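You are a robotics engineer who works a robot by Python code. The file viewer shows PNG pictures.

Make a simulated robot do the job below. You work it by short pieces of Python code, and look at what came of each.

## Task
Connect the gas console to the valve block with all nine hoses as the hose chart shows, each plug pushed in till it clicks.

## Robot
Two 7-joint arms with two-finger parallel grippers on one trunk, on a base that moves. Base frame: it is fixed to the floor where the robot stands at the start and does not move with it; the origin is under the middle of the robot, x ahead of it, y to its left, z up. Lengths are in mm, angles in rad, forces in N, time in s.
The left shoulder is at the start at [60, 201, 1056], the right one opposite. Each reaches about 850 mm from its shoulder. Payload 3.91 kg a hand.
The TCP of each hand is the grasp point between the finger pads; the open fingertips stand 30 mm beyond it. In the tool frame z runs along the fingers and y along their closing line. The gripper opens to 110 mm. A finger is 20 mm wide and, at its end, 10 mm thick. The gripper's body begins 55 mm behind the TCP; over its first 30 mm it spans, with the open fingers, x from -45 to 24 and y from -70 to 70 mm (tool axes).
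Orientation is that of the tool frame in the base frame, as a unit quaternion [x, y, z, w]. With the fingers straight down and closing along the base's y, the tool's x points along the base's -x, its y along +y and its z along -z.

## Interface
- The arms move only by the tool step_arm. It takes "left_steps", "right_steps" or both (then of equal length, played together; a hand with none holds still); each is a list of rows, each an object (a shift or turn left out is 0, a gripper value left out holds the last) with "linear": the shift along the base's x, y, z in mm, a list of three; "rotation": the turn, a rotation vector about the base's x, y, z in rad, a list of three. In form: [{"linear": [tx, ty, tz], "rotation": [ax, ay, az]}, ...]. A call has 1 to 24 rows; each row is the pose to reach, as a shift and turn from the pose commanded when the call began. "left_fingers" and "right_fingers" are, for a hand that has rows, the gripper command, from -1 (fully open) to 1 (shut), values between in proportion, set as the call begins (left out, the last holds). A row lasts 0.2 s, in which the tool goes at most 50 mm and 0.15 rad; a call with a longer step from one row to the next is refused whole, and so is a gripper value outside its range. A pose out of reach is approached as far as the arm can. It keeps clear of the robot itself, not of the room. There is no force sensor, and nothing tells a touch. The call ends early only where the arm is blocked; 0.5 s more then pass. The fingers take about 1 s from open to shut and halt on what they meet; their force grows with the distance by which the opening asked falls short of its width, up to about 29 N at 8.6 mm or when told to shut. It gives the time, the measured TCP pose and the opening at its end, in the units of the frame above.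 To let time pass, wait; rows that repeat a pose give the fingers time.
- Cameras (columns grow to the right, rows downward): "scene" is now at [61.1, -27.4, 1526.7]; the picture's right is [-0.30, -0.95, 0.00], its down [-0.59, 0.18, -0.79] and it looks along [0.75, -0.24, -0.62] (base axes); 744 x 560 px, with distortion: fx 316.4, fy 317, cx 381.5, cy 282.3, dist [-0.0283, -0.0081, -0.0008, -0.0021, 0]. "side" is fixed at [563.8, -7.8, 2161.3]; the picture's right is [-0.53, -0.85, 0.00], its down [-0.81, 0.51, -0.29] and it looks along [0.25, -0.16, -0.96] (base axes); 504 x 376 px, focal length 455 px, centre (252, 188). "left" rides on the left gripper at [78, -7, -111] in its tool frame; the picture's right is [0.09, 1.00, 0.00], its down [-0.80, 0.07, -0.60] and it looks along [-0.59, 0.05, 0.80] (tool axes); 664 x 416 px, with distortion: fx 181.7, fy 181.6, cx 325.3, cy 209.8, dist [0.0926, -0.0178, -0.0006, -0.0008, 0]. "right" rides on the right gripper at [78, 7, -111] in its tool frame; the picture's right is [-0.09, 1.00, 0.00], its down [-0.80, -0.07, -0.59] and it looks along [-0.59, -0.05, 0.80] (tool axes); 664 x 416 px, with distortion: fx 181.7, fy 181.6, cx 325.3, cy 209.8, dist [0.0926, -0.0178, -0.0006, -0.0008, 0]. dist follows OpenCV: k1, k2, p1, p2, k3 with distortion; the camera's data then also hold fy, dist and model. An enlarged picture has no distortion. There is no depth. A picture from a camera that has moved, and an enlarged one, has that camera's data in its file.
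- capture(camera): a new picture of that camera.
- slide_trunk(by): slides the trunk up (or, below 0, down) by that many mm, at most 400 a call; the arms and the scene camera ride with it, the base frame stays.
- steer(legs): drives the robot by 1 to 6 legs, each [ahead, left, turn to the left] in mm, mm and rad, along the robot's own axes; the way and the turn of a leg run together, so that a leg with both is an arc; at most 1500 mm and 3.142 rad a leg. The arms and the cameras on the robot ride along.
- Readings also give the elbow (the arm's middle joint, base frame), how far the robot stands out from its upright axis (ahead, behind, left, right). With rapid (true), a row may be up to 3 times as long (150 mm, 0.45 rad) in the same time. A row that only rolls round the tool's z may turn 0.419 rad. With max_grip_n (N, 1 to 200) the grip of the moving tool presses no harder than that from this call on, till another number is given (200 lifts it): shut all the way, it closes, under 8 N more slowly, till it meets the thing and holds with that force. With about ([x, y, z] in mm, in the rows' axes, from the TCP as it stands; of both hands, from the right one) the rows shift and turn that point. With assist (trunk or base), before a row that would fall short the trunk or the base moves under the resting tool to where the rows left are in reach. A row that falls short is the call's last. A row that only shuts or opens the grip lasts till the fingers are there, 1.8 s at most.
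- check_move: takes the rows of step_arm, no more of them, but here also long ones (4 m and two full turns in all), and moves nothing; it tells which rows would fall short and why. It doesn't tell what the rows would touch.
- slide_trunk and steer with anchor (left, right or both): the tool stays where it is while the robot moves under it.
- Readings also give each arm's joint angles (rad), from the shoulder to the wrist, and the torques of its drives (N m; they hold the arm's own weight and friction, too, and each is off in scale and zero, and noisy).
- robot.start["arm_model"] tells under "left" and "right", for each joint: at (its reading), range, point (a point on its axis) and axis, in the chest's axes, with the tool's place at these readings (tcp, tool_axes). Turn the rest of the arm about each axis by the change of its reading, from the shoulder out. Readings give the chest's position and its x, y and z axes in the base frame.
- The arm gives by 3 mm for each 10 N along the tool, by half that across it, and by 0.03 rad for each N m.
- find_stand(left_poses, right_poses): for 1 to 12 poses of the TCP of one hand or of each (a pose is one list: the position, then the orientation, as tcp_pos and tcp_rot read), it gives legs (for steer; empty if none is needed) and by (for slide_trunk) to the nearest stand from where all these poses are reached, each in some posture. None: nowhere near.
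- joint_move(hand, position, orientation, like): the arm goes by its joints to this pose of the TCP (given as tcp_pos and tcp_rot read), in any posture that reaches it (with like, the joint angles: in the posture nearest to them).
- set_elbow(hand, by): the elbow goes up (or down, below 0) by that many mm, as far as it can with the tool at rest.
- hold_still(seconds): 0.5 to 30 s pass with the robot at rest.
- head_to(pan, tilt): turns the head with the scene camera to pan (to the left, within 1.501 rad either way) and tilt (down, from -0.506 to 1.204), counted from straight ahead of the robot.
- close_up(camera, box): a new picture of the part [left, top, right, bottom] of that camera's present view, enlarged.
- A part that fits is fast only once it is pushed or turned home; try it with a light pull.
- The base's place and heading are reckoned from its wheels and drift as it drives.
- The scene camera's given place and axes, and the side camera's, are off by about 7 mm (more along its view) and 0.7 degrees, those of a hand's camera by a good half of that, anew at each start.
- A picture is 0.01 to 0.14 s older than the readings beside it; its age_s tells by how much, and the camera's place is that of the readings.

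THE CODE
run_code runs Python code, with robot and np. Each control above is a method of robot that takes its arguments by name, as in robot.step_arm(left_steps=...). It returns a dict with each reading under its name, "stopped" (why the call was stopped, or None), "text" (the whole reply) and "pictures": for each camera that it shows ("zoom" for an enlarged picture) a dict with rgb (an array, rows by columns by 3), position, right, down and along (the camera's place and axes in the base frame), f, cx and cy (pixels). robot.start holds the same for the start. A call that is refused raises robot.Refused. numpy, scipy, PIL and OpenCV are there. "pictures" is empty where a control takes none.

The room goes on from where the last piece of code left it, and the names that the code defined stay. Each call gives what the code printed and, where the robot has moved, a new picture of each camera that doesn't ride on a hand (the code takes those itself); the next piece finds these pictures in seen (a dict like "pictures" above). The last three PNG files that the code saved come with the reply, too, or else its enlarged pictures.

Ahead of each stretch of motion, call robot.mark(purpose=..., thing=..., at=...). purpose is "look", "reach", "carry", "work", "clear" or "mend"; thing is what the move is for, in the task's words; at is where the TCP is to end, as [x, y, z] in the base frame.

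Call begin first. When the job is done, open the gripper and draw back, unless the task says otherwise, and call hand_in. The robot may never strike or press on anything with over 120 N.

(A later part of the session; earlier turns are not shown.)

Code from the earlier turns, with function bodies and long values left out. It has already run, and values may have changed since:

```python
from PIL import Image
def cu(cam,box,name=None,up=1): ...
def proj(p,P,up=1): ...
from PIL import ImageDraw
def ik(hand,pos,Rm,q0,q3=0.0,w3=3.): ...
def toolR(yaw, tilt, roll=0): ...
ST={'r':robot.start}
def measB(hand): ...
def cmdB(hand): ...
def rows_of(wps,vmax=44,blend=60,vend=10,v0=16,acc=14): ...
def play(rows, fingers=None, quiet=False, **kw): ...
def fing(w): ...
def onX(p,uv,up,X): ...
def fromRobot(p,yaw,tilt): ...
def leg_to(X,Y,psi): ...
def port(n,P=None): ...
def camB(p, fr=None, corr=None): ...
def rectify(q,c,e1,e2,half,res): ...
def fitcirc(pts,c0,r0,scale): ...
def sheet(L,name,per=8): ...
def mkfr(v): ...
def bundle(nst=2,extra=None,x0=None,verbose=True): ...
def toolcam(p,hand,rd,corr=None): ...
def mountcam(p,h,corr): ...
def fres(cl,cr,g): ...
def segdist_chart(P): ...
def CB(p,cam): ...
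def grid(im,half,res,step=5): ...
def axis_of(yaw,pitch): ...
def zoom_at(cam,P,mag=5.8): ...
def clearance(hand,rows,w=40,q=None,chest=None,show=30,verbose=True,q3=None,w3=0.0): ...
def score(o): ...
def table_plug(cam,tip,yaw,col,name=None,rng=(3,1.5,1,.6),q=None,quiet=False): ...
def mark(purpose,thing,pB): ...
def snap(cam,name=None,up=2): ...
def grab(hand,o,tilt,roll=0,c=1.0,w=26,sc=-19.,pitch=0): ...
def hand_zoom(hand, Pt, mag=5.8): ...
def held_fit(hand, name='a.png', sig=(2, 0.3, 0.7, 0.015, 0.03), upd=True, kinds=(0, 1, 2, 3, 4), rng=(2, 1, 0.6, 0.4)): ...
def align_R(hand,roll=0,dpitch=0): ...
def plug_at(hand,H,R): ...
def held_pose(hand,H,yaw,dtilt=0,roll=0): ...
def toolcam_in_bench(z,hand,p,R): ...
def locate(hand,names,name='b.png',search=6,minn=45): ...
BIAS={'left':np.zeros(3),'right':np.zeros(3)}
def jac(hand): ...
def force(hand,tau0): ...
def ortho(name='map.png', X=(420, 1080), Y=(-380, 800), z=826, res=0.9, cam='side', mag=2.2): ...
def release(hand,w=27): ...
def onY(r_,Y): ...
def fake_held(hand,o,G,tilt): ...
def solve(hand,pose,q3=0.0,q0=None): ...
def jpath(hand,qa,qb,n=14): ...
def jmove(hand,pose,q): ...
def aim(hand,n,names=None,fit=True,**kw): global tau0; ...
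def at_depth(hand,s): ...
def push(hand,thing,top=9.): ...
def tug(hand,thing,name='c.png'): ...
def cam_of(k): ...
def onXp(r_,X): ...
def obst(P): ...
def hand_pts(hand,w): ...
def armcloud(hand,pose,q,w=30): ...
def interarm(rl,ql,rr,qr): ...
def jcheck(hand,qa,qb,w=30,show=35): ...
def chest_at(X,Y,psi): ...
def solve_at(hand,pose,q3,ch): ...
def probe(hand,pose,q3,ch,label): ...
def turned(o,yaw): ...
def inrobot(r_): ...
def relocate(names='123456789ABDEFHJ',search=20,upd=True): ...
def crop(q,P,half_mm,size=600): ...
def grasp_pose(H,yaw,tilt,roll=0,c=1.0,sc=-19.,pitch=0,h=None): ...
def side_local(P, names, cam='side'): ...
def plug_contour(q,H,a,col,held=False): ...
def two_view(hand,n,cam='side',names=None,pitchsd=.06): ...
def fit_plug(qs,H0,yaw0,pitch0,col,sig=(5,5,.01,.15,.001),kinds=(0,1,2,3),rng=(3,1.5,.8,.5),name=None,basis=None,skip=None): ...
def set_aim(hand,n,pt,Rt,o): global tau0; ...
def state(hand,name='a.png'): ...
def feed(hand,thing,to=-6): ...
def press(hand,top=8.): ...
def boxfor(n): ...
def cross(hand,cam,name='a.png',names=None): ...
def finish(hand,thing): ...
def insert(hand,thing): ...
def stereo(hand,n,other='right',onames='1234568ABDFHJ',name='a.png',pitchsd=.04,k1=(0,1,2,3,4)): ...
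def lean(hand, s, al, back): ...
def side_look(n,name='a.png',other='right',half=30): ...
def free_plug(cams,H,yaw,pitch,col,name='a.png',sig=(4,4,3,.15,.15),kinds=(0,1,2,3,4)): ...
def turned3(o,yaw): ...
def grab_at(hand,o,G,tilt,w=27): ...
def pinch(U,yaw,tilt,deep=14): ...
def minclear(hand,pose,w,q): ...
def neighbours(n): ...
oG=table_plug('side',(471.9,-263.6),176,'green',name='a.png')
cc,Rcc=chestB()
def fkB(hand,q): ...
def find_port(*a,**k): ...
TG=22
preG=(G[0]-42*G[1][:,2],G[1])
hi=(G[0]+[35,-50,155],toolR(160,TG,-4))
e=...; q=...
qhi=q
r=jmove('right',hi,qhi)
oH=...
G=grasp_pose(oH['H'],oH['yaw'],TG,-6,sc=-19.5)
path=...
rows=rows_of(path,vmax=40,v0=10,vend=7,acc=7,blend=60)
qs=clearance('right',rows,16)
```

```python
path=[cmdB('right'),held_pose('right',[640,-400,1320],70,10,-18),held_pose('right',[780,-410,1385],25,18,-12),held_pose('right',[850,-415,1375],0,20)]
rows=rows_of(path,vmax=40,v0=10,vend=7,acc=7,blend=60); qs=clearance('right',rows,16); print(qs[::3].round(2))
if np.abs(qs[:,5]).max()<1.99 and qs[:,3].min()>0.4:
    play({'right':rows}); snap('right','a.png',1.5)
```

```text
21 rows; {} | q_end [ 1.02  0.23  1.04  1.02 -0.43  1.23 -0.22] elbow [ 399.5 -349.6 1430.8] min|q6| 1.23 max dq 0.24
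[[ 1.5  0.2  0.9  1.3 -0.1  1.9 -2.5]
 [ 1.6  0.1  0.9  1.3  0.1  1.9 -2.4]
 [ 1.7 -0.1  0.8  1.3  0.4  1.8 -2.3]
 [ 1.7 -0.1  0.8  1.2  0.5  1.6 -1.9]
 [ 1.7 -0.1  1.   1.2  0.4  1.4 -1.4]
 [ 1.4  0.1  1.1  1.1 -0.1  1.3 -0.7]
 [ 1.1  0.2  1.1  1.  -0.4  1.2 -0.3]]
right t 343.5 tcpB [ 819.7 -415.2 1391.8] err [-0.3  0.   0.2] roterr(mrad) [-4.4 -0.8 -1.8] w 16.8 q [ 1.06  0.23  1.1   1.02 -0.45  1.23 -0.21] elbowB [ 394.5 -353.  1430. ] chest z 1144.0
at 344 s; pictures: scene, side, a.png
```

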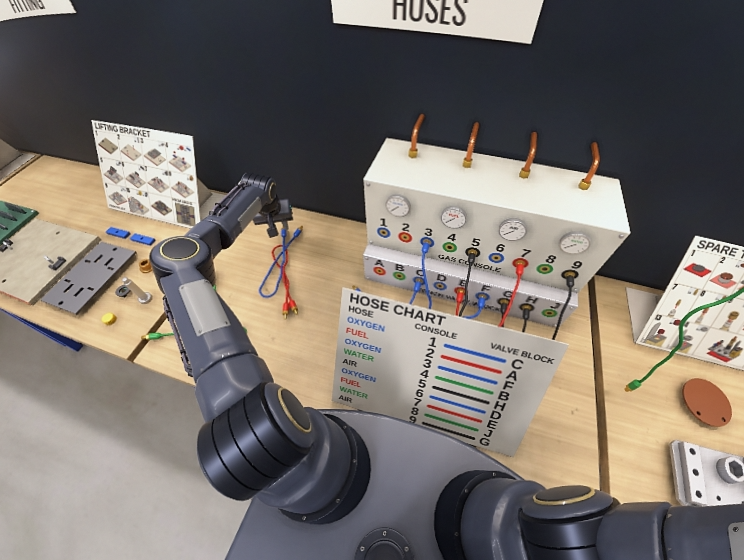

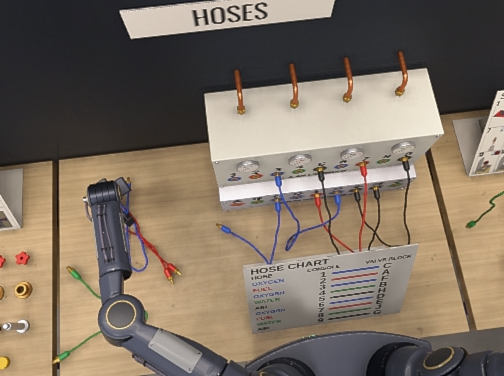

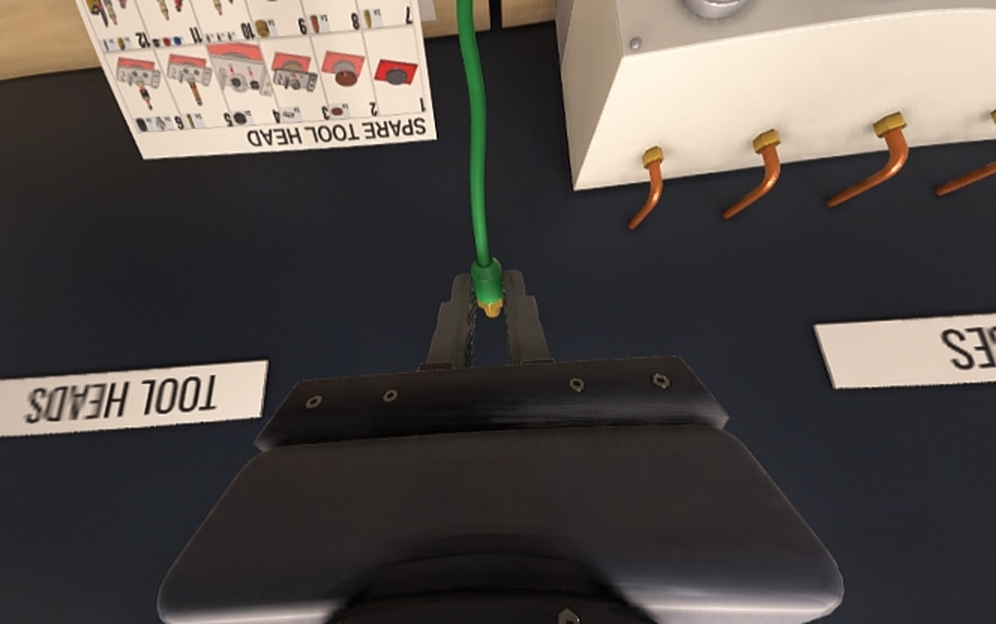

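```python
a=CB(cu('scene',[590,270,744,420],'a.png'),'scene'); b=CB(cu('side',[420,170,504,260],'b.png'),'side')
a_=CB(cu('scene',[590,270,744,420],'c.png'),'scene')
```

```text
at 348 s; pictures: a.png, b.png, c.png
```

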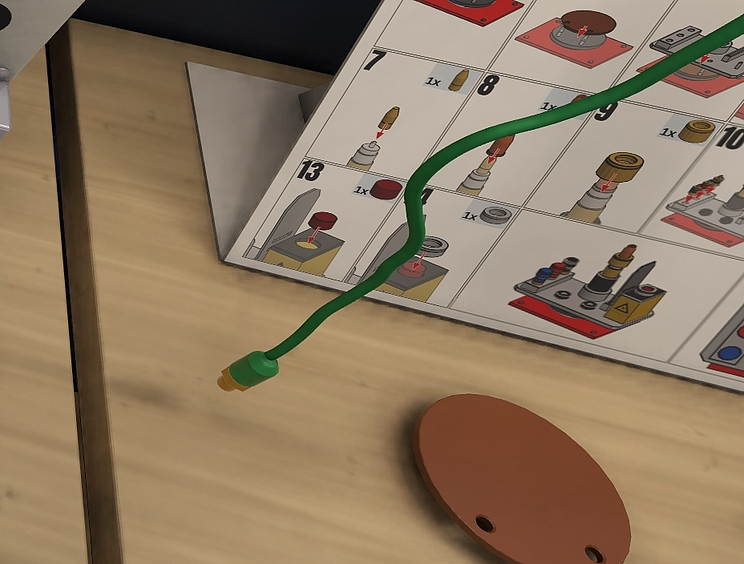

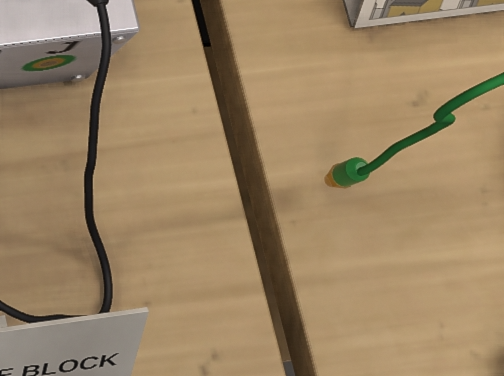

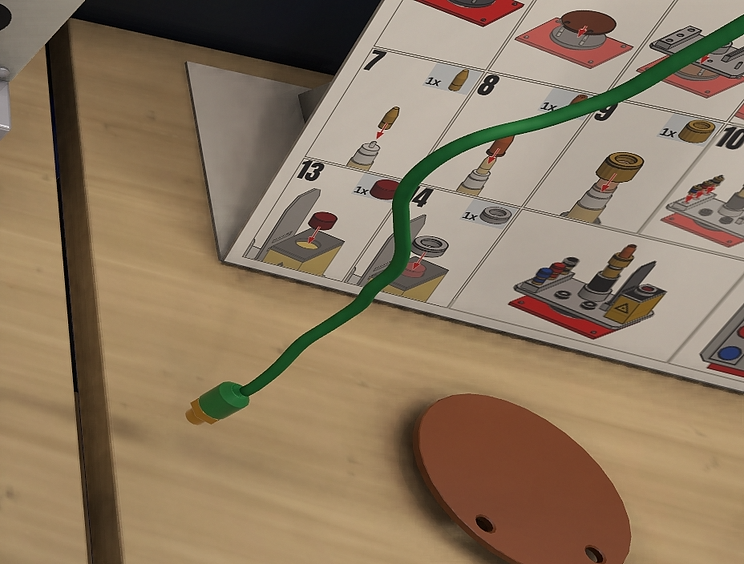

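```python
P=plug_at('right',port('J')-[26,0,0]-BIAS['right'],align_R('right',27))
path=[cmdB('right'),held_pose('right',[850,-412,1315],0,16),held_pose('right',[845,-335,1215],0,8,4),held_pose('right',[836,-300,1050],0,0,14),held_pose('right',[830,-285,925],0,0,24),P]
rows=rows_of(path,vmax=36,v0=10,vend=6,acc=8,blend=40); qs=clearance('right',rows,16); print(qs[::3].round(2))
if np.abs(qs[:,5]).min()>0.25:
    play({'right':rows}); snap('right','b.png',1.5)
    ortho('map.png',X=(560,950),Y=(-620,-130),res=0.6,mag=4)
```

```text
19 rows; {'fing-valve': (26, 18)} | q_end [ 0.94  0.92  0.71  1.76 -0.71  0.39  0.13] elbow [ 518.6 -448.3 1263.7] min|q6| 0.39 max dq 0.09
[[ 1.1  0.2  1.1  1.1 -0.5  1.2 -0.2]
 [ 1.1  0.2  1.1  1.3 -0.5  1.1 -0.2]
 [ 1.   0.3  1.   1.5 -0.5  1.   0. ]
 [ 1.   0.4  1.   1.6 -0.6  0.8  0.1]
 [ 1.   0.6  0.9  1.7 -0.6  0.7  0.1]
 [ 1.   0.8  0.8  1.8 -0.7  0.5  0.1]
 [ 0.9  0.9  0.7  1.8 -0.7  0.4  0.1]]
right t 356.0 tcpB [ 813.2 -248.   900.3] err [-0.4  1.6 -1.1] roterr(mrad) [-5.5  1.7 -1.5] w 16.8 q [ 0.93  0.91  0.71  1.76 -0.74  0.38  0.16] elbowB [ 517.2 -452.  1265.6] chest z 1145.3
at 356 s; pictures: scene, side, b.png, map.png
```

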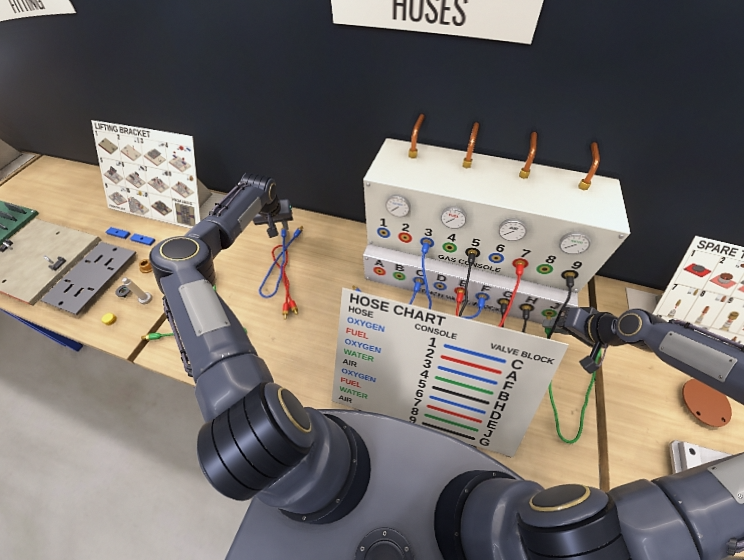

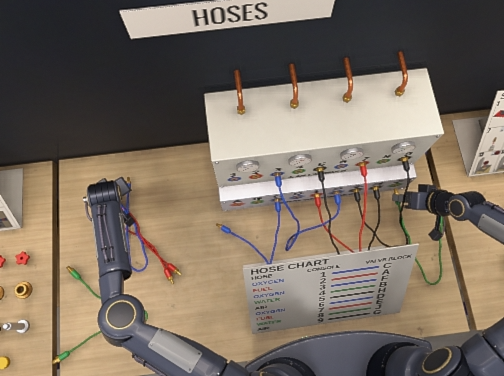

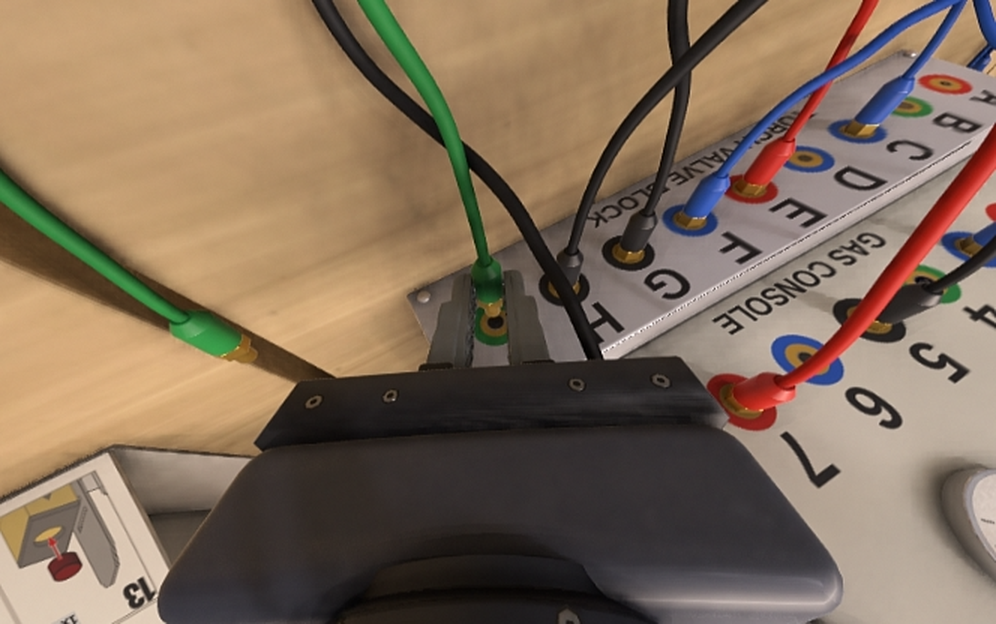

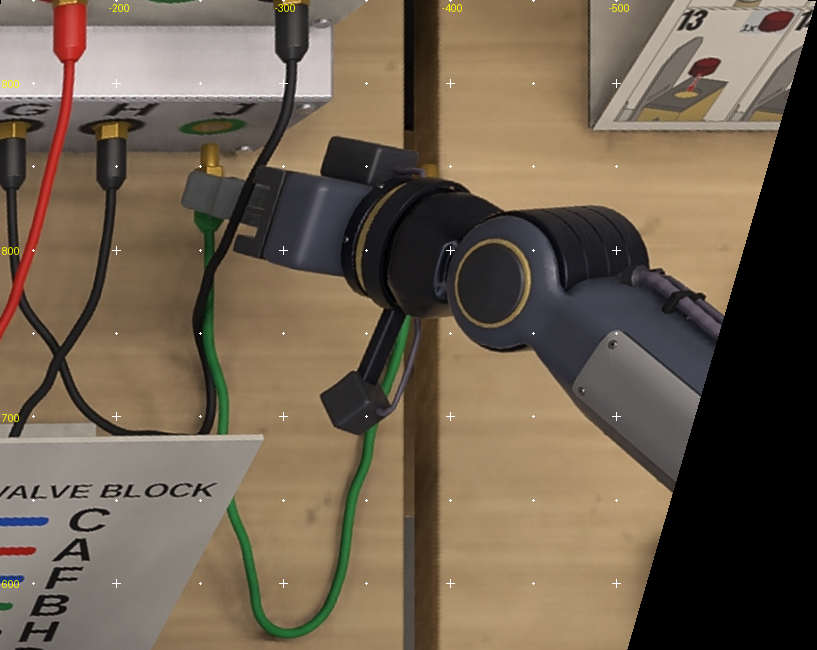

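```python
z=zoom_at('right',np.array([825,-386,826.]),4.0); Image.fromarray(z['rgb']).save('b.png')
oT=free_plug(['right'],np.array([837,-387,826.]),-8,0,'green',name='a.png',sig=(6,6,6,.2,.2))
s_=zoom_at('side',np.array([835,-386,826.]),5.8); Image.fromarray(s_['rgb']).save('c.png'); print(proj(s_,oT['tip']))
```

```text
['right'] H [ 836.  -384.4  826.2] tip [ 849.8 -386.7  825. ] yaw -9.8 pitch -5.1 [{0: (20, -0.0), 1: (10, -0.04), 2: (19, -0.0), 3: (13, -0.03), 4: (6, 0.11)}]
[[245.3 160.4]]
at 356 s; pictures: b.png, a.png, c.png
```

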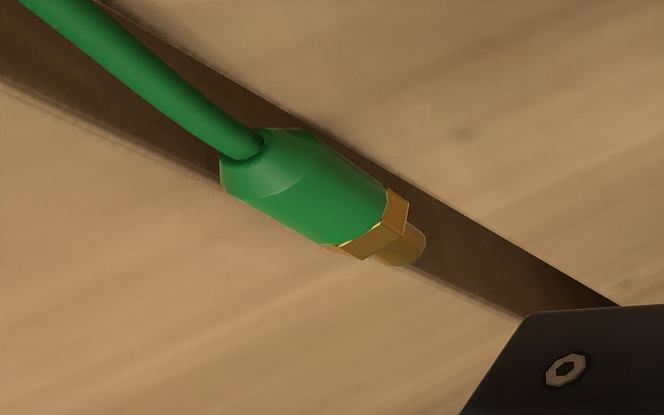

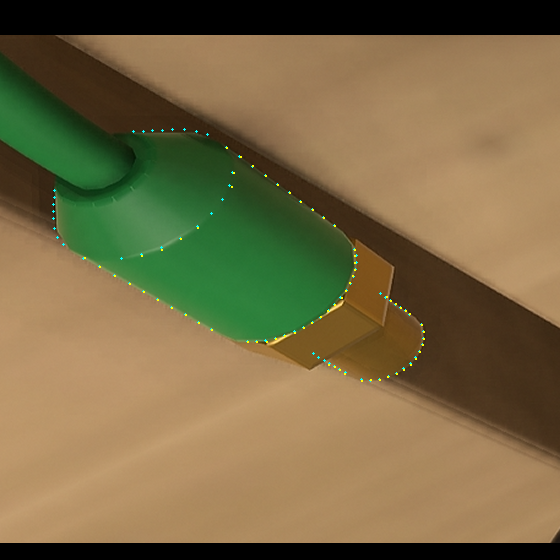

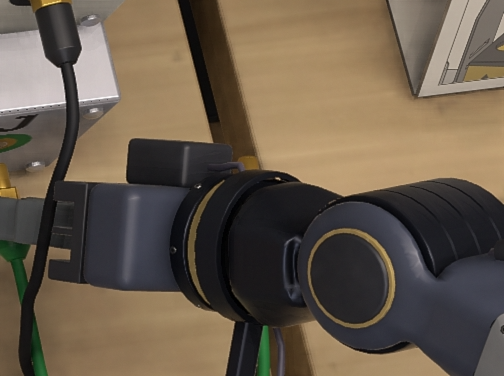

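```python
held_fit('right','c.png',sig=(2,.3,.7,.015,.05))
pt,Rt=locate('right',['D','E','F','G','H','J','6','7','4'],search=10)
pt,Rt,o1,o2=two_view('right','J',names=['D','E','F','G','H','J','6','7'])
```

```text
held: dH [-4.   0.3  0.6] dtip [-4.   0.5  0.6] yaw 1.0 pitch 0.0 [{0: (18, -0.03), 1: (6, -0.07), 2: (18, 0.03), 3: (13, -0.02), 4: (8, 0.04)}]
locate [('D', 106, 0.2), ('E', 96, 0.2), ('F', 114, 0.2), ('G', 112, 0.3), ('H', 77, 0.6), ('J', 70, 0.4), ('6', 118, 0.2), ('7', 88, 0.1), ('4', 65, 0.7)] true-cmd [-2.1 -0.2 -0.7 -7.6  2.7 -5.2] sd [0.4 0.1 0.3 1.  1.7 1.3]
locate [('D', 106, 0.4), ('E', 96, 0.1), ('F', 113, 0.2), ('G', 112, 0.4), ('H', 77, 0.6), ('J', 71, 0.3), ('6', 119, 0.1), ('7', 90, 0.1)] true-cmd [-2.  -0.1 -0.8 -7.2  2.2 -4.9] sd [0.4 0.1 0.3 1.1 1.8 1.4]
side local shift px [[-0.0, 0.0], [-0.1, -0.0], [-0.0, -0.1]]
hand only: tip [-12.1  -0.   -1.7] yaw 0.1 pitch 0.3 [{1: (6, -0.05), 2: (18, 0.02), 3: (13, -0.03), 4: (6, 0.07)}]
two views: tip [-9.7  0.5 -3. ] yaw -0.0 pitch 0.6 [{1: (6, -0.14), 2: (17, -0.03), 3: (13, -0.03), 4: (7, 0.13)}, {1: (10, 0.19), 3: (13, 0.02), 4: (2, 0.51)}]
at 356 s; pictures: c.png, b.png, a.png
```

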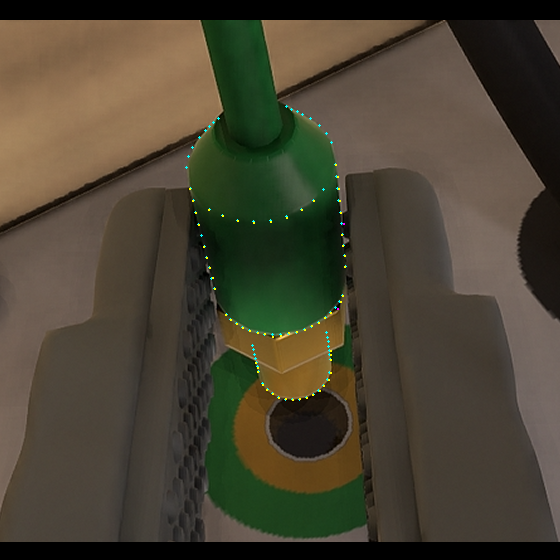

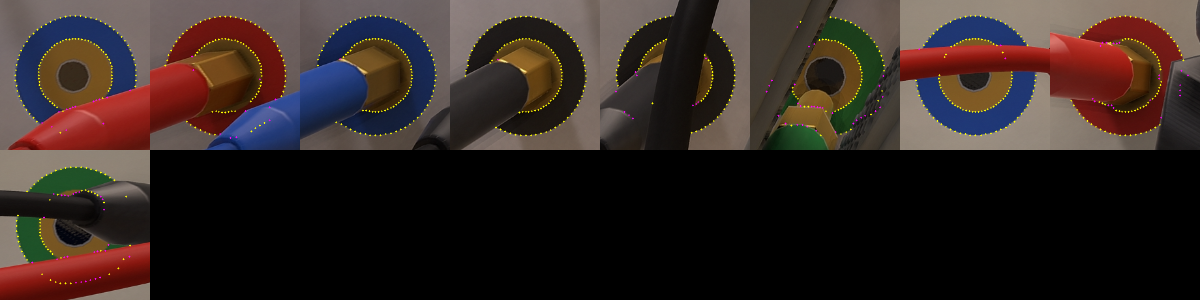

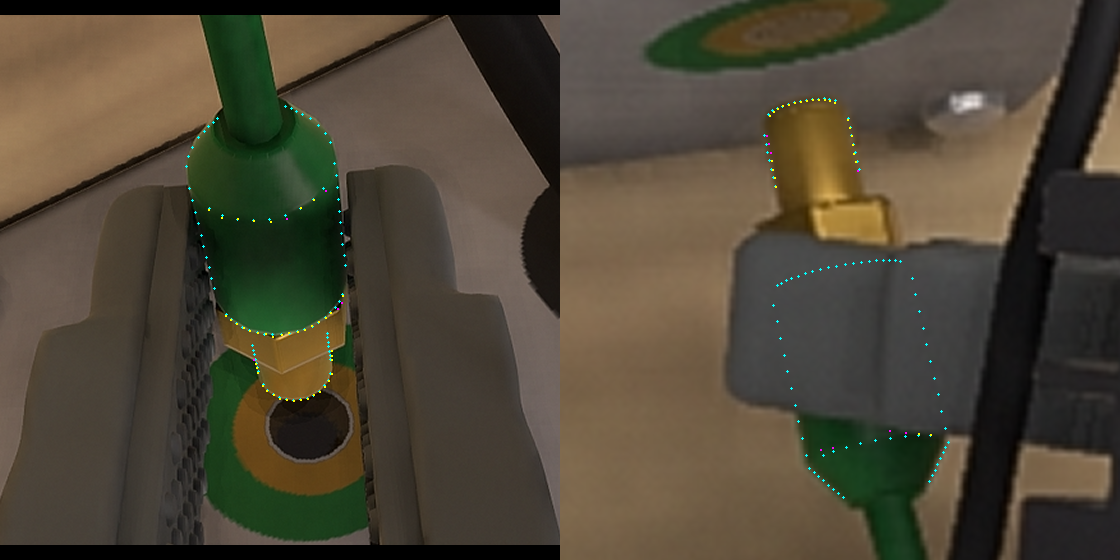

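```python
set_aim('right','J',pt,Rt,o2)
_nb=neighbours
def neighbours(n): return ['D','E','F','G','H','6','7','J'] if str(n)=='J' else _nb(n)
insert('right','green plug into port J')
oT=free_plug(['right'],oT['H']+[10,-2,0],-10,-5,'green',name='a.png',sig=(10,6,6,.2,.2))
```

```text
locate [('D', 112, 0.3), ('E', 97, 0.2), ('F', 113, 0.4), ('G', 111, 0.4), ('H', 94, 0.5), ('6', 119, 0.2), ('7', 105, 0.1)] true-cmd [-5.6 -0.2 -0.7 -2.2  4.   1.6] sd [0.3 0.2 0.2 1.1 1.6 1.2]
H-port [-9.6  0.1  0.2] slip [0.  0.1 0. ] pitch 0.1 depth -9.32 [{2: (18, -0.01), 4: (6, 0.0)}] F [ 4.8 -1.4  1.8] lag 3.5
not running freely
['right'] H [ 836.7 -385.4  826.8] tip [ 850.4 -387.8  825.5] yaw -9.7 pitch -5.3 [{0: (20, -0.0), 1: (11, -0.04), 2: (19, 0.01), 3: (13, -0.02), 4: (4, 0.19)}]
at 357 s; pictures: scene, side, a.png
```

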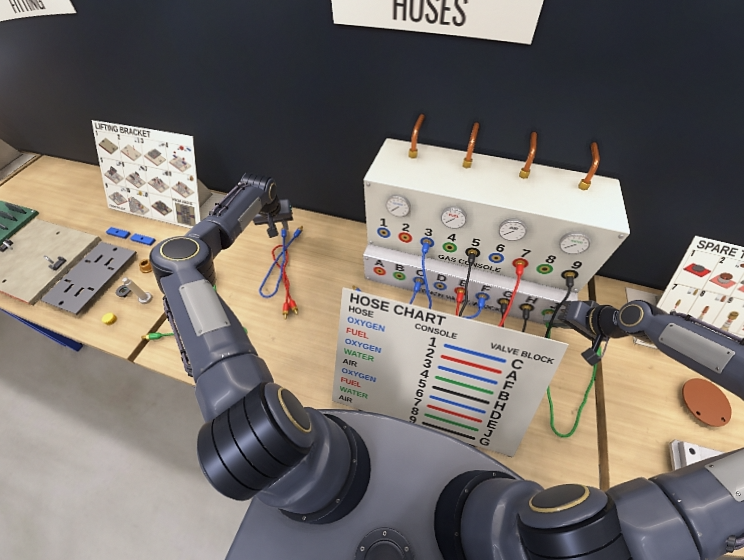

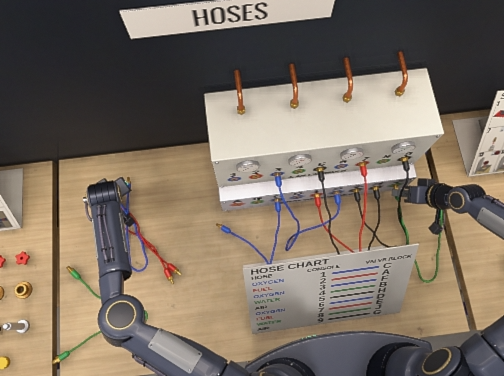

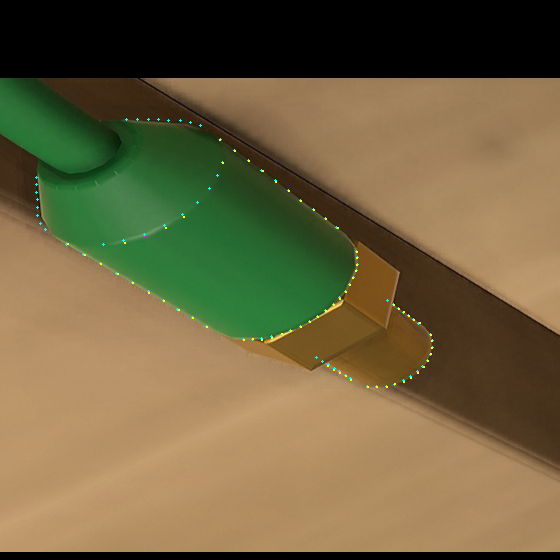

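```python
mark('work','push green plug into port J',at_depth('right',0)[0])
finish('right','green plug in port J')
z=zoom_at('side',port('J')-[10,0,0],5.8); Image.fromarray(z['rgb']).save('a.png')
```

```text
locate [('F', 111, 0.1), ('G', 112, 0.1), ('H', 76, 0.2), ('6', 117, 0.3), ('7', 109, 0.3)] true-cmd [-10.2  -0.2  -0.8  -7.3   0.2   7.9] sd [0.4 0.2 0.4 1.9 2.  2.2]
H-port [-0.1  0.1  0.1] slip [0.1 0.  0. ] pitch 0.5 depth 0.05 [{2: (18, -0.02), 4: (7, 0.01)}] F [14.  -1.9  2.8] lag 8.0
err [ 2.9 -0.3 -2. ]
locate [('D', 108, 0.4), ('E', 88, 0.7), ('F', 112, 0.0), ('G', 111, 0.2), ('H', 75, 0.1), ('6', 115, 0.1), ('7', 105, 0.3)] true-cmd [  1.   -0.1  -0.9  -6.4 -11.2  -2.4] sd [0.3 0.2 0.3 1.2 1.7 1.2]
H-port [-0.4  0.   0.1] slip [0.1 0.  0. ] pitch 1.2 depth -0.16 [{2: (18, -0.02), 4: (7, 0.01)}] F [-7.6 -2.7  6.7] lag -2.7
HOLDS
at 359 s; pictures: scene, side, b.png, c.png, a.png
```

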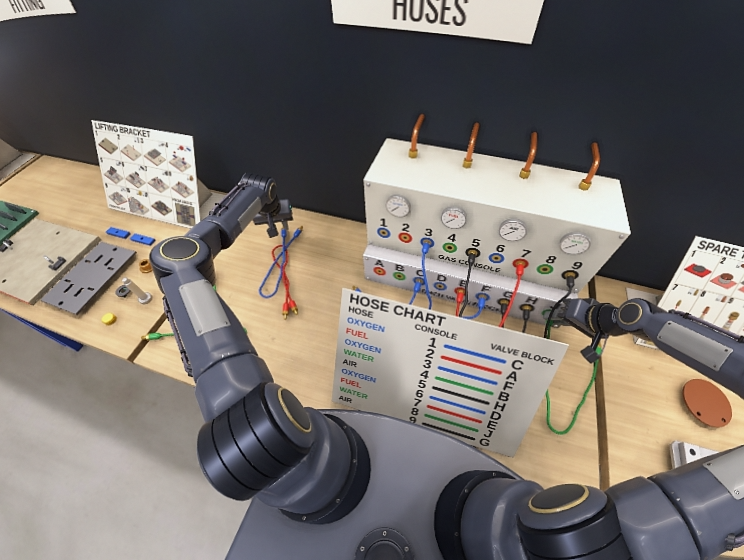

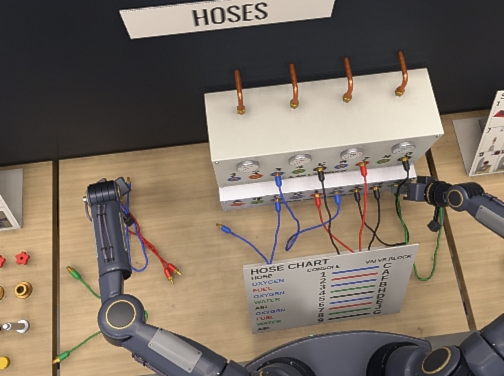

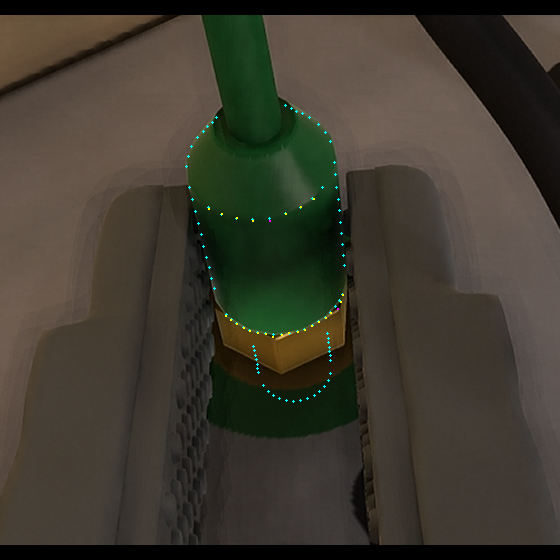

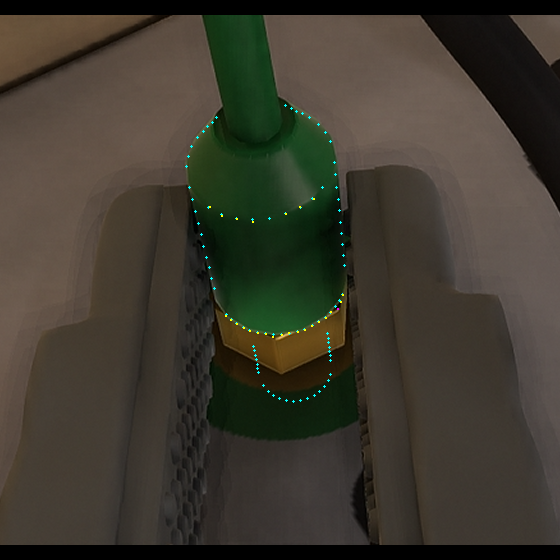

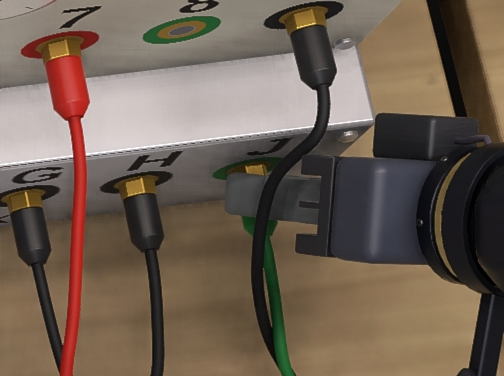

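```python
oT=free_plug(['right'],oT['H'],-10,-5,'green',name=None,sig=(6,6,3,.2,.2))
G=grasp_pose(oT['H'],oT['yaw'],29,0,sc=-20,pitch=oT['pitch'],h=6.5); preG=(G[0]-42*G[1][:,2],G[1])
c=cmdB('right'); c=(c[0]+[2.5,0,0],c[1])
path=[c,(c[0]+[-8,-17,30],c[1]),(np.array([800,-330,930.]),toolR(-3,20,14)),preG]
rr=rows_of(path,blend=30,vmax=36,vend=7); qr=clearance('right',rr,27); print(qr.round(2)[::2]); qg=clearance('right',[G],27,q=qr[-1])
fake_held('right',oT,G,29); P=plug_at('right',port('8')-[24,0,0],align_R('right',-3))
path=[G,(G[0]+[-3,0,60],G[1]),held_pose('right',[850,-320,1035],0,-12),held_pose('right',[858,-200,1040],0,-8),P,(P[0]+[24,0,0],P[1])]
clearance('right',rows_of(path,blend=40),16,q=qg[-1])
if np.abs(qr[:,5]).min()>0.25:
    mark('clear','green plug in port J',rr[2][0]); release('right',27)
    mark('reach','green hose second plug',G[0]); play({'right':rr})
    oH=free_plug(['right'],oT['H'],oT['yaw'],oT['pitch'],'green',name='a.png',sig=(4,4,2,.2,.2))
    oS=free_plug(['side'],oT['H'],oT['yaw'],oT['pitch'],'green',name='b.png',sig=(4,4,.5,.2,.05))
```

```text
['right'] H [ 836.9 -384.   826.2] tip [ 850.7 -386.3  824.9] yaw -9.6 pitch -5.3 [{0: (20, 0.0), 1: (12, -0.06), 2: (19, -0.0), 3: (13, -0.0), 4: (3, 0.22)}]
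8 rows; {'fing-valve': (6, 0), 'fing-J': (7, 0), 'body-9': (26, 0)} | q_end [ 0.53  0.71  0.03  1.81 -1.2   0.16  0.73] elbow [ 550.8 -369.2 1346.7] min|q6| 0.16 max dq 0.20
[[ 0.9  0.9  0.8  1.7 -0.7  0.5  0.1]
 [ 1.   0.8  0.7  1.7 -0.7  0.5  0.1]
 [ 0.8  0.7  0.5  1.8 -0.9  0.4  0.3]
 [ 0.6  0.7  0.1  1.8 -1.2  0.2  0.7]]
1 rows; {'fing-table': (2, 0)} | q_end [ 0.47  0.83 -0.07  1.72 -1.22  0.09  0.79] elbow [ 584.7 -361.  1317.9] min|q6| 0.09 max dq 0.00
12 rows; {'fing-console': (7, 11), 'fing-table': (17, 0), 'fing-9': (27, 9), 'body-console': (17, 11), 'body-gauge': (5, 11)} | q_end [ 0.18  0.64  0.32  1.77 -1.27  0.58  0.98] elbow [ 560.5 -302.3 1386.1] min|q6| 0.14 max dq 0.28
at 359 s; pictures: 1402_zoom.png
```

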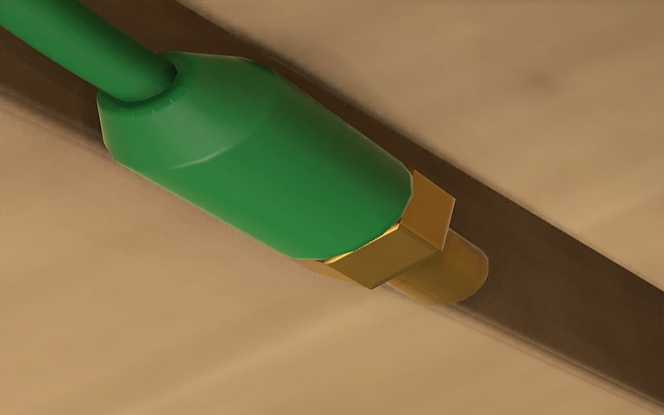

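```python
for tilt in (25,29):
  G=grasp_pose(oT['H'],oT['yaw'],tilt,0,sc=-20,pitch=oT['pitch'],h=6.5); preG=(G[0]-42*G[1][:,2],G[1])
  fake_held('right',oT,G,tilt); P=plug_at('right',port('8')-[24,0,0],align_R('right',-12 if tilt<28 else -6))
  for mid in ([(np.array([800,-330,930.]),toolR(-3,20,14))],[(np.array([815,-310,935.]),toolR(0,8,0))],[(np.array([812,-300,930.]),toolR(0,12,8)),(np.array([805,-345,920.]),toolR(-5,10,-8))],[(np.array([812,-300,930.]),toolR(0,8,22)),(np.array([805,-375,920.]),toolR(-5,4,8))]):
    path=[c,(c[0]+[-8,-17,30],c[1])]+mid+[preG,G]
    rr=rows_of(path,blend=30,vmax=36,vend=7); qr=clearance('right',rr,27,verbose=False)
    q2=clearance('right',rows_of([G,(G[0]+[-3,0,60],G[1]),held_pose('right',[850,-320,1035],0,-12),held_pose('right',[858,-200,1040],0,-8,-6),P,(P[0]+[24,0,0],P[1])],blend=40),16,q=qr[-1],verbose=False)
    print(tilt,len(rr),qr[-1].round(2).tolist(),'min q6 %.2f'%qr[:,5].min(),'then %.2f'%q2[:,5].min(),minclear('right',(P[0]+[24,0,0],P[1]),16,q2[-1])[0])
```

```text
25 9 [0.63, 0.84, 0.16, 1.67, -1.16, 0.29, 0.63] min q6 0.29 then 0.32 [(0, 'body-gauge'), (7, 'fing-console'), (12, 'body-console')]
25 11 [0.67, 0.85, 0.22, 1.67, -1.23, 0.32, 0.67] min q6 0.32 then 0.35 [(0, 'body-gauge'), (7, 'fing-console'), (12, 'body-console')]
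25 12 [0.68, 0.85, 0.24, 1.67, -1.25, 0.33, 0.68] min q6 0.33 then 0.36 [(0, 'body-gauge'), (7, 'fing-console'), (12, 'body-console')]
25 11 [0.69, 0.85, 0.25, 1.67, -1.26, 0.34, 0.69] min q6 0.34 then 0.37 [(0, 'body-gauge'), (7, 'fing-console'), (12, 'body-console')]
29 9 [0.45, 0.83, -0.1, 1.72, -1.14, 0.07, 0.71] min q6 0.07 then 0.12 [(5, 'body-gauge'), (7, 'fing-console'), (17, 'body-console')]
29 11 [0.59, 0.83, 0.08, 1.72, -1.45, 0.17, 0.94] min q6 0.17 then 0.22 [(5, 'body-gauge'), (7, 'fing-console'), (17, 'body-console')]
29 12 [0.62, 0.84, 0.13, 1.72, -1.49, 0.2, 0.96] min q6 0.20 then 0.24 [(5, 'body-gauge'), (7, 'fing-console'), (17, 'body-console')]
29 12 [0.64, 0.84, 0.16, 1.72, -1.51, 0.22, 0.97] min q6 0.22 then 0.25 [(5, 'body-gauge'), (7, 'fing-console'), (17, 'body-console')]
at 359 s; pictures: none, as the robot has not moved
```

```python
T8=31
G=grasp_pose(oT['H'],oT['yaw'],T8,0,sc=-20.5,pitch=oT['pitch'],h=6.5); preG=(G[0]-42*G[1][:,2],G[1])
fake_held('right',oT,G,T8); P=plug_at('right',port('8')-[24,0,0],align_R('right',-15))
path=[c,(c[0]+[-8,-17,30],c[1]),(np.array([812,-300,930.]),toolR(0,8,22)),(np.array([805,-375,922.]),toolR(-5,6,6)),preG]
rr=rows_of(path,blend=30,vmax=38,vend=7); qr=clearance('right',rr+[G],27)
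q2=clearance('right',rows_of([G,(G[0]+[-3,0,60],toolR(-6,20)),held_pose('right',[850,-320,1035],0,-14),held_pose('right',[858,-200,1040],0,-10,-8),P,(P[0]+[24,0,0],P[1])],blend=40),16,q=qr[-1])
if qr[:,5].min()>0.12:
    mark('clear','green plug in port J',rr[2][0]); release('right',27)
    mark('reach','green hose second plug',G[0]); play({'right':rr})
    oH=free_plug(['right'],oT['H'],oT['yaw'],oT['pitch'],'green',name='a.png',sig=(4,4,2,.2,.2))
    oS=free_plug(['side'],oT['H'],oT['yaw'],oT['pitch'],'green',name='b.png',sig=(4,4,.5,.2,.05))
```

```text
12 rows; {'fing-valve': (6, 0), 'fing-table': (2, 11), 'fing-J': (7, 0), 'body-9': (26, 0)} | q_end [ 0.67  0.84  0.19  1.74 -1.77  0.22  1.2 ] elbow [ 558.7 -400.7 1301.9] min|q6| 0.20 max dq 0.30
12 rows; {'fing-console': (7, 11), 'fing-table': (18, 0), 'fing-9': (30, 9), 'fing-7': (27, 10), 'body-console': (21, 11), 'body-gauge': (9, 11)} | q_end [ 0.26  0.74  0.56  1.79 -1.62  0.9   1.17] elbow [ 582.2 -316.5 1357.9] min|q6| 0.29 max dq 0.29
right t 362.7 tcpB [ 791.1 -376.4  890.2] err [ 0.2 -0.1 -0.9] roterr(mrad) [1.1 4.2 1.3] w 26.7 q [ 0.59  0.7   0.09  1.83 -1.54  0.15  1.03] elbowB [ 540.9 -376.2 1344.1] chest z 1144.7
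['right'] H [ 834.8 -387.6  826.1] tip [ 848.6 -389.8  824.8] yaw -8.8 pitch -5.0 [{0: (20, 0.0), 1: (3, -0.27), 2: (19, 0.01), 3: (13, 0.0), 4: (6, 0.03)}]
['side'] H [ 837.  -385.5  826.1] tip [ 850.8 -387.6  825.1] yaw -8.6 pitch -4.2 [{0: (8, -0.08), 1: (7, 0.25), 2: (19, -0.01), 3: (11, 0.0)}]
at 363 s; pictures: scene, side, a.png, b.png
```

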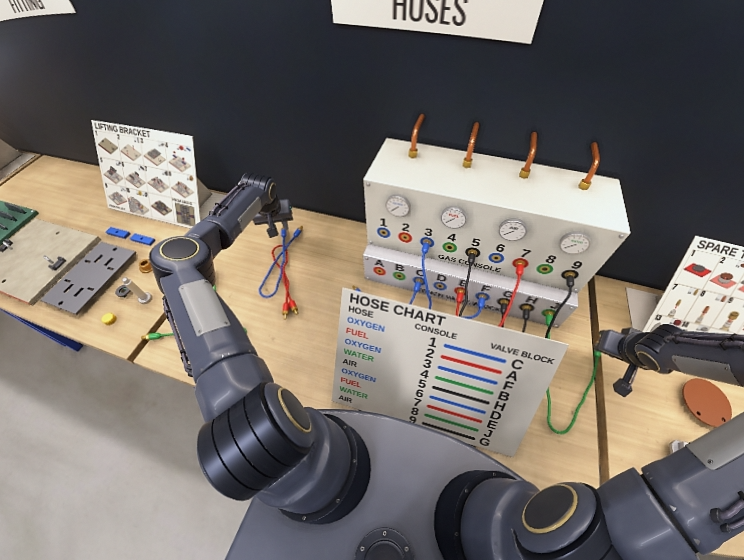

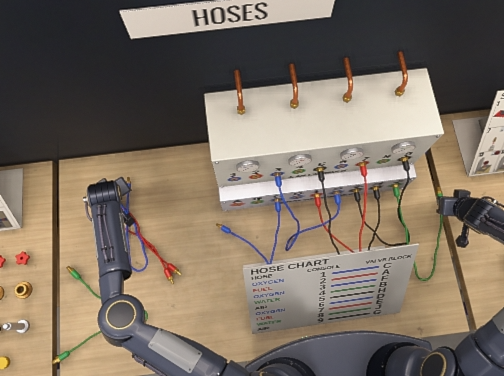

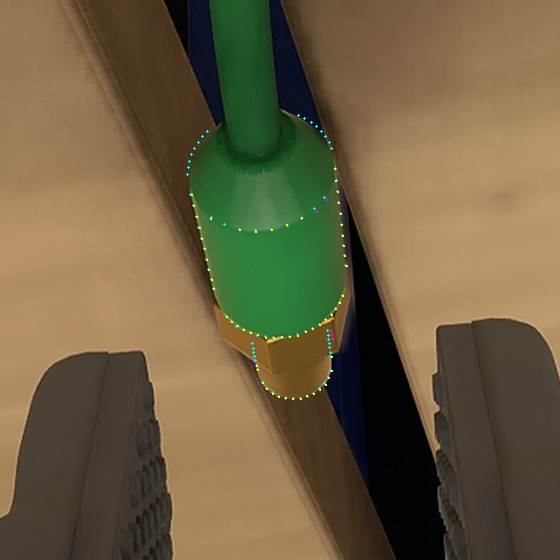

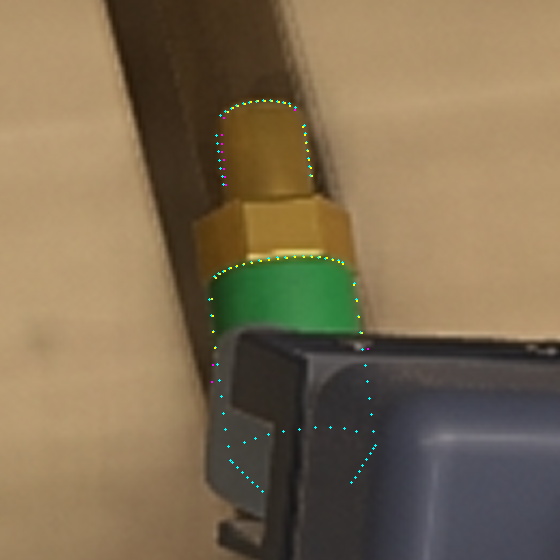

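```python
snap('right','b.png',1.5)
pr,Rr=locate('right',['G','H','J','8','9','7','F'],name=None,search=12)
z,_=hand_zoom('right',Rr.T@(oT['H']-pr)); qh=toolcam_in_bench(z,'right',pr,Rr)
qs_=zoom_at('side',oT['H'],5.8)
for z0 in (826,823):
    o=fit_plug([qh,qs_],oS['H']+[0,-.4*(826-z0),z0-826],np.radians(-8.7),np.radians(-5),'green',sig=(5,5,5,.1,.1),kinds=[(0,1,2,3,4),(0,2,3)],rng=(2.5,1.5,.8,.5),name='a.png'); print(o['H'],o['yaw'],o['pitch'],o['info'])
print(pr-measB('right')[0])
```

```text
locate [('H', 113, 0.2), ('J', 105, 0.2), ('8', 108, 0.1)] true-cmd [-2.2  0.1  0.3  1.3  0.9 -2.4] sd [1.1 0.4 0.8 3.1 3.2 4.6]
[ 838.  -387.3  821.9] -8.760171904910717 -4.146516821583208 [{0: (10, -0.1), 1: (4, -0.19), 2: (19, -0.02), 3: (13, 0.08), 4: (6, -0.06)}, {0: (5, -0.21), 2: (19, -0.01), 3: (11, -0.08)}]
[ 838.  -387.3  821.9] -8.760653181906301 -4.147644888698283 [{0: (10, -0.1), 1: (4, -0.19), 2: (19, -0.02), 3: (13, 0.08), 4: (6, -0.06)}, {0: (5, -0.21), 2: (19, -0.01), 3: (11, -0.08)}]
[-2.4  0.3  1.2]
at 363 s; pictures: b.png, a.png
```

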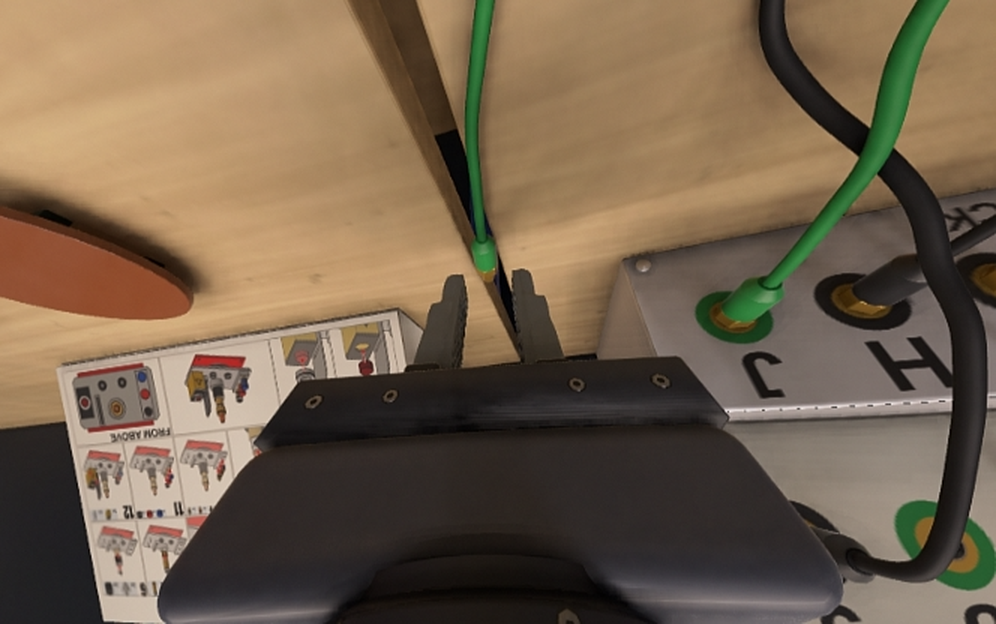

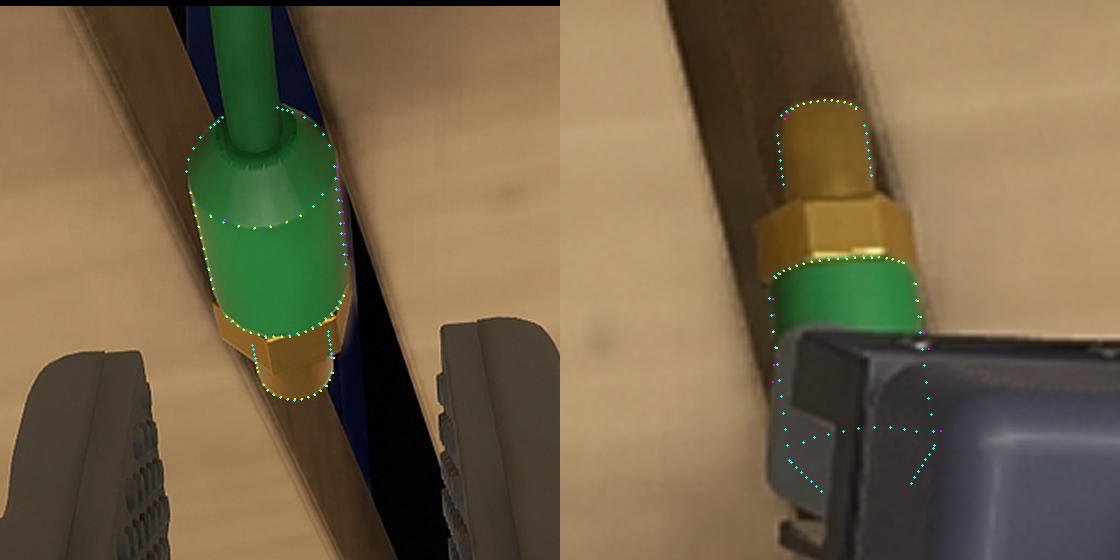

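```python
Pg=np.array([775,-376.5,824.5])
z,_=hand_zoom('right',Rr.T@(Pg-pr),3.0); qh=toolcam_in_bench(z,'right',pr,Rr); qs_=zoom_at('side',Pg,5.8)
for q_,nm in ((qh,'a.png'),(qs_,'b.png')):
    im=Image.fromarray(q_['rgb']); d=ImageDraw.Draw(im)
    for x in (755,765,775,785,795):
        for y in (-372,-376,-380):
            u=proj(q_,np.array([x,y,824.5]))[0]; d.ellipse([u[0]-1.5,u[1]-1.5,u[0]+1.5,u[1]+1.5],fill='red' if y==-376 else 'white')
    im.save(nm)
```

```text
at 363 s; pictures: a.png, b.png
```

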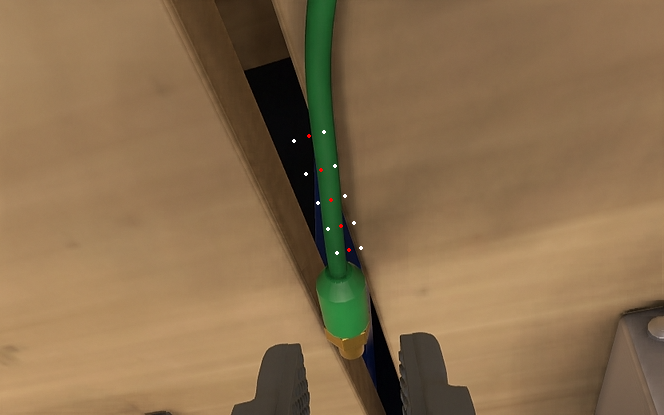

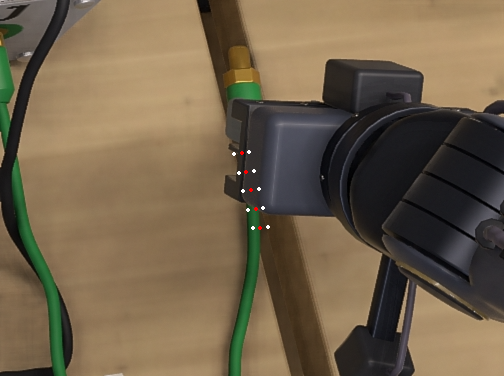

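```python
R=toolR(-10,9); corner=np.array([778-9.5+2.2,-375+0.0,820.9]); PN=(corner-R@np.array([10,0,30.]),R)
r1=rows_of([cmdB('right'),(PN[0]+[0,0,18],R),PN],blend=12,vmax=30,vend=5); q1=clearance('right',r1,20)
mark('mend','green plug sunk in the table gap',PN[0])
r=play({'right':r1},fingers={'right':fing(20)})
if not r['stopped']:
    play({'right':[PN]},fingers={'right':1})
    if 3<ST['r']['right_grip_width']<7:
        R2=toolR(-16,9); DN=(PN[0]+[0,-46,3.5],R2)
        r2=rows_of([PN,(PN[0]+[0,-3,24],R),(DN[0]+[0,3,20],R2),DN],blend=10,vmax=24,vend=6)
        play({'right':r2},quiet=True); snap('right','b.png',1.5)
```

```text
6 rows; {'fing-table': (1, 5)} | q_end [ 0.76  0.86  0.36  1.65 -1.09  0.57  0.5 ] elbow [ 545.3 -417.4 1290.3] min|q6| 0.24 max dq 0.19
right t 364.3 tcpB [ 775.7 -375.5  851.1] err [-0.1  0.4 -1. ] roterr(mrad) [ 2.4  0.2 -0.9] w 19.5 q [ 0.72  0.85  0.3   1.66 -1.02  0.53  0.46] elbowB [ 548.7 -410.1 1295.2] chest z 1144.5
right t 365.0 tcpB [ 775.7 -375.7  851.6] err [-0.1  0.2 -0.5] roterr(mrad) [ 2.4  0.2 -0.9] w 5.1 q [ 0.72  0.84  0.3   1.66 -1.02  0.54  0.46] elbowB [ 547.1 -411.4 1299.2] chest z 1144.5
at 367 s; pictures: scene, side, b.png
```

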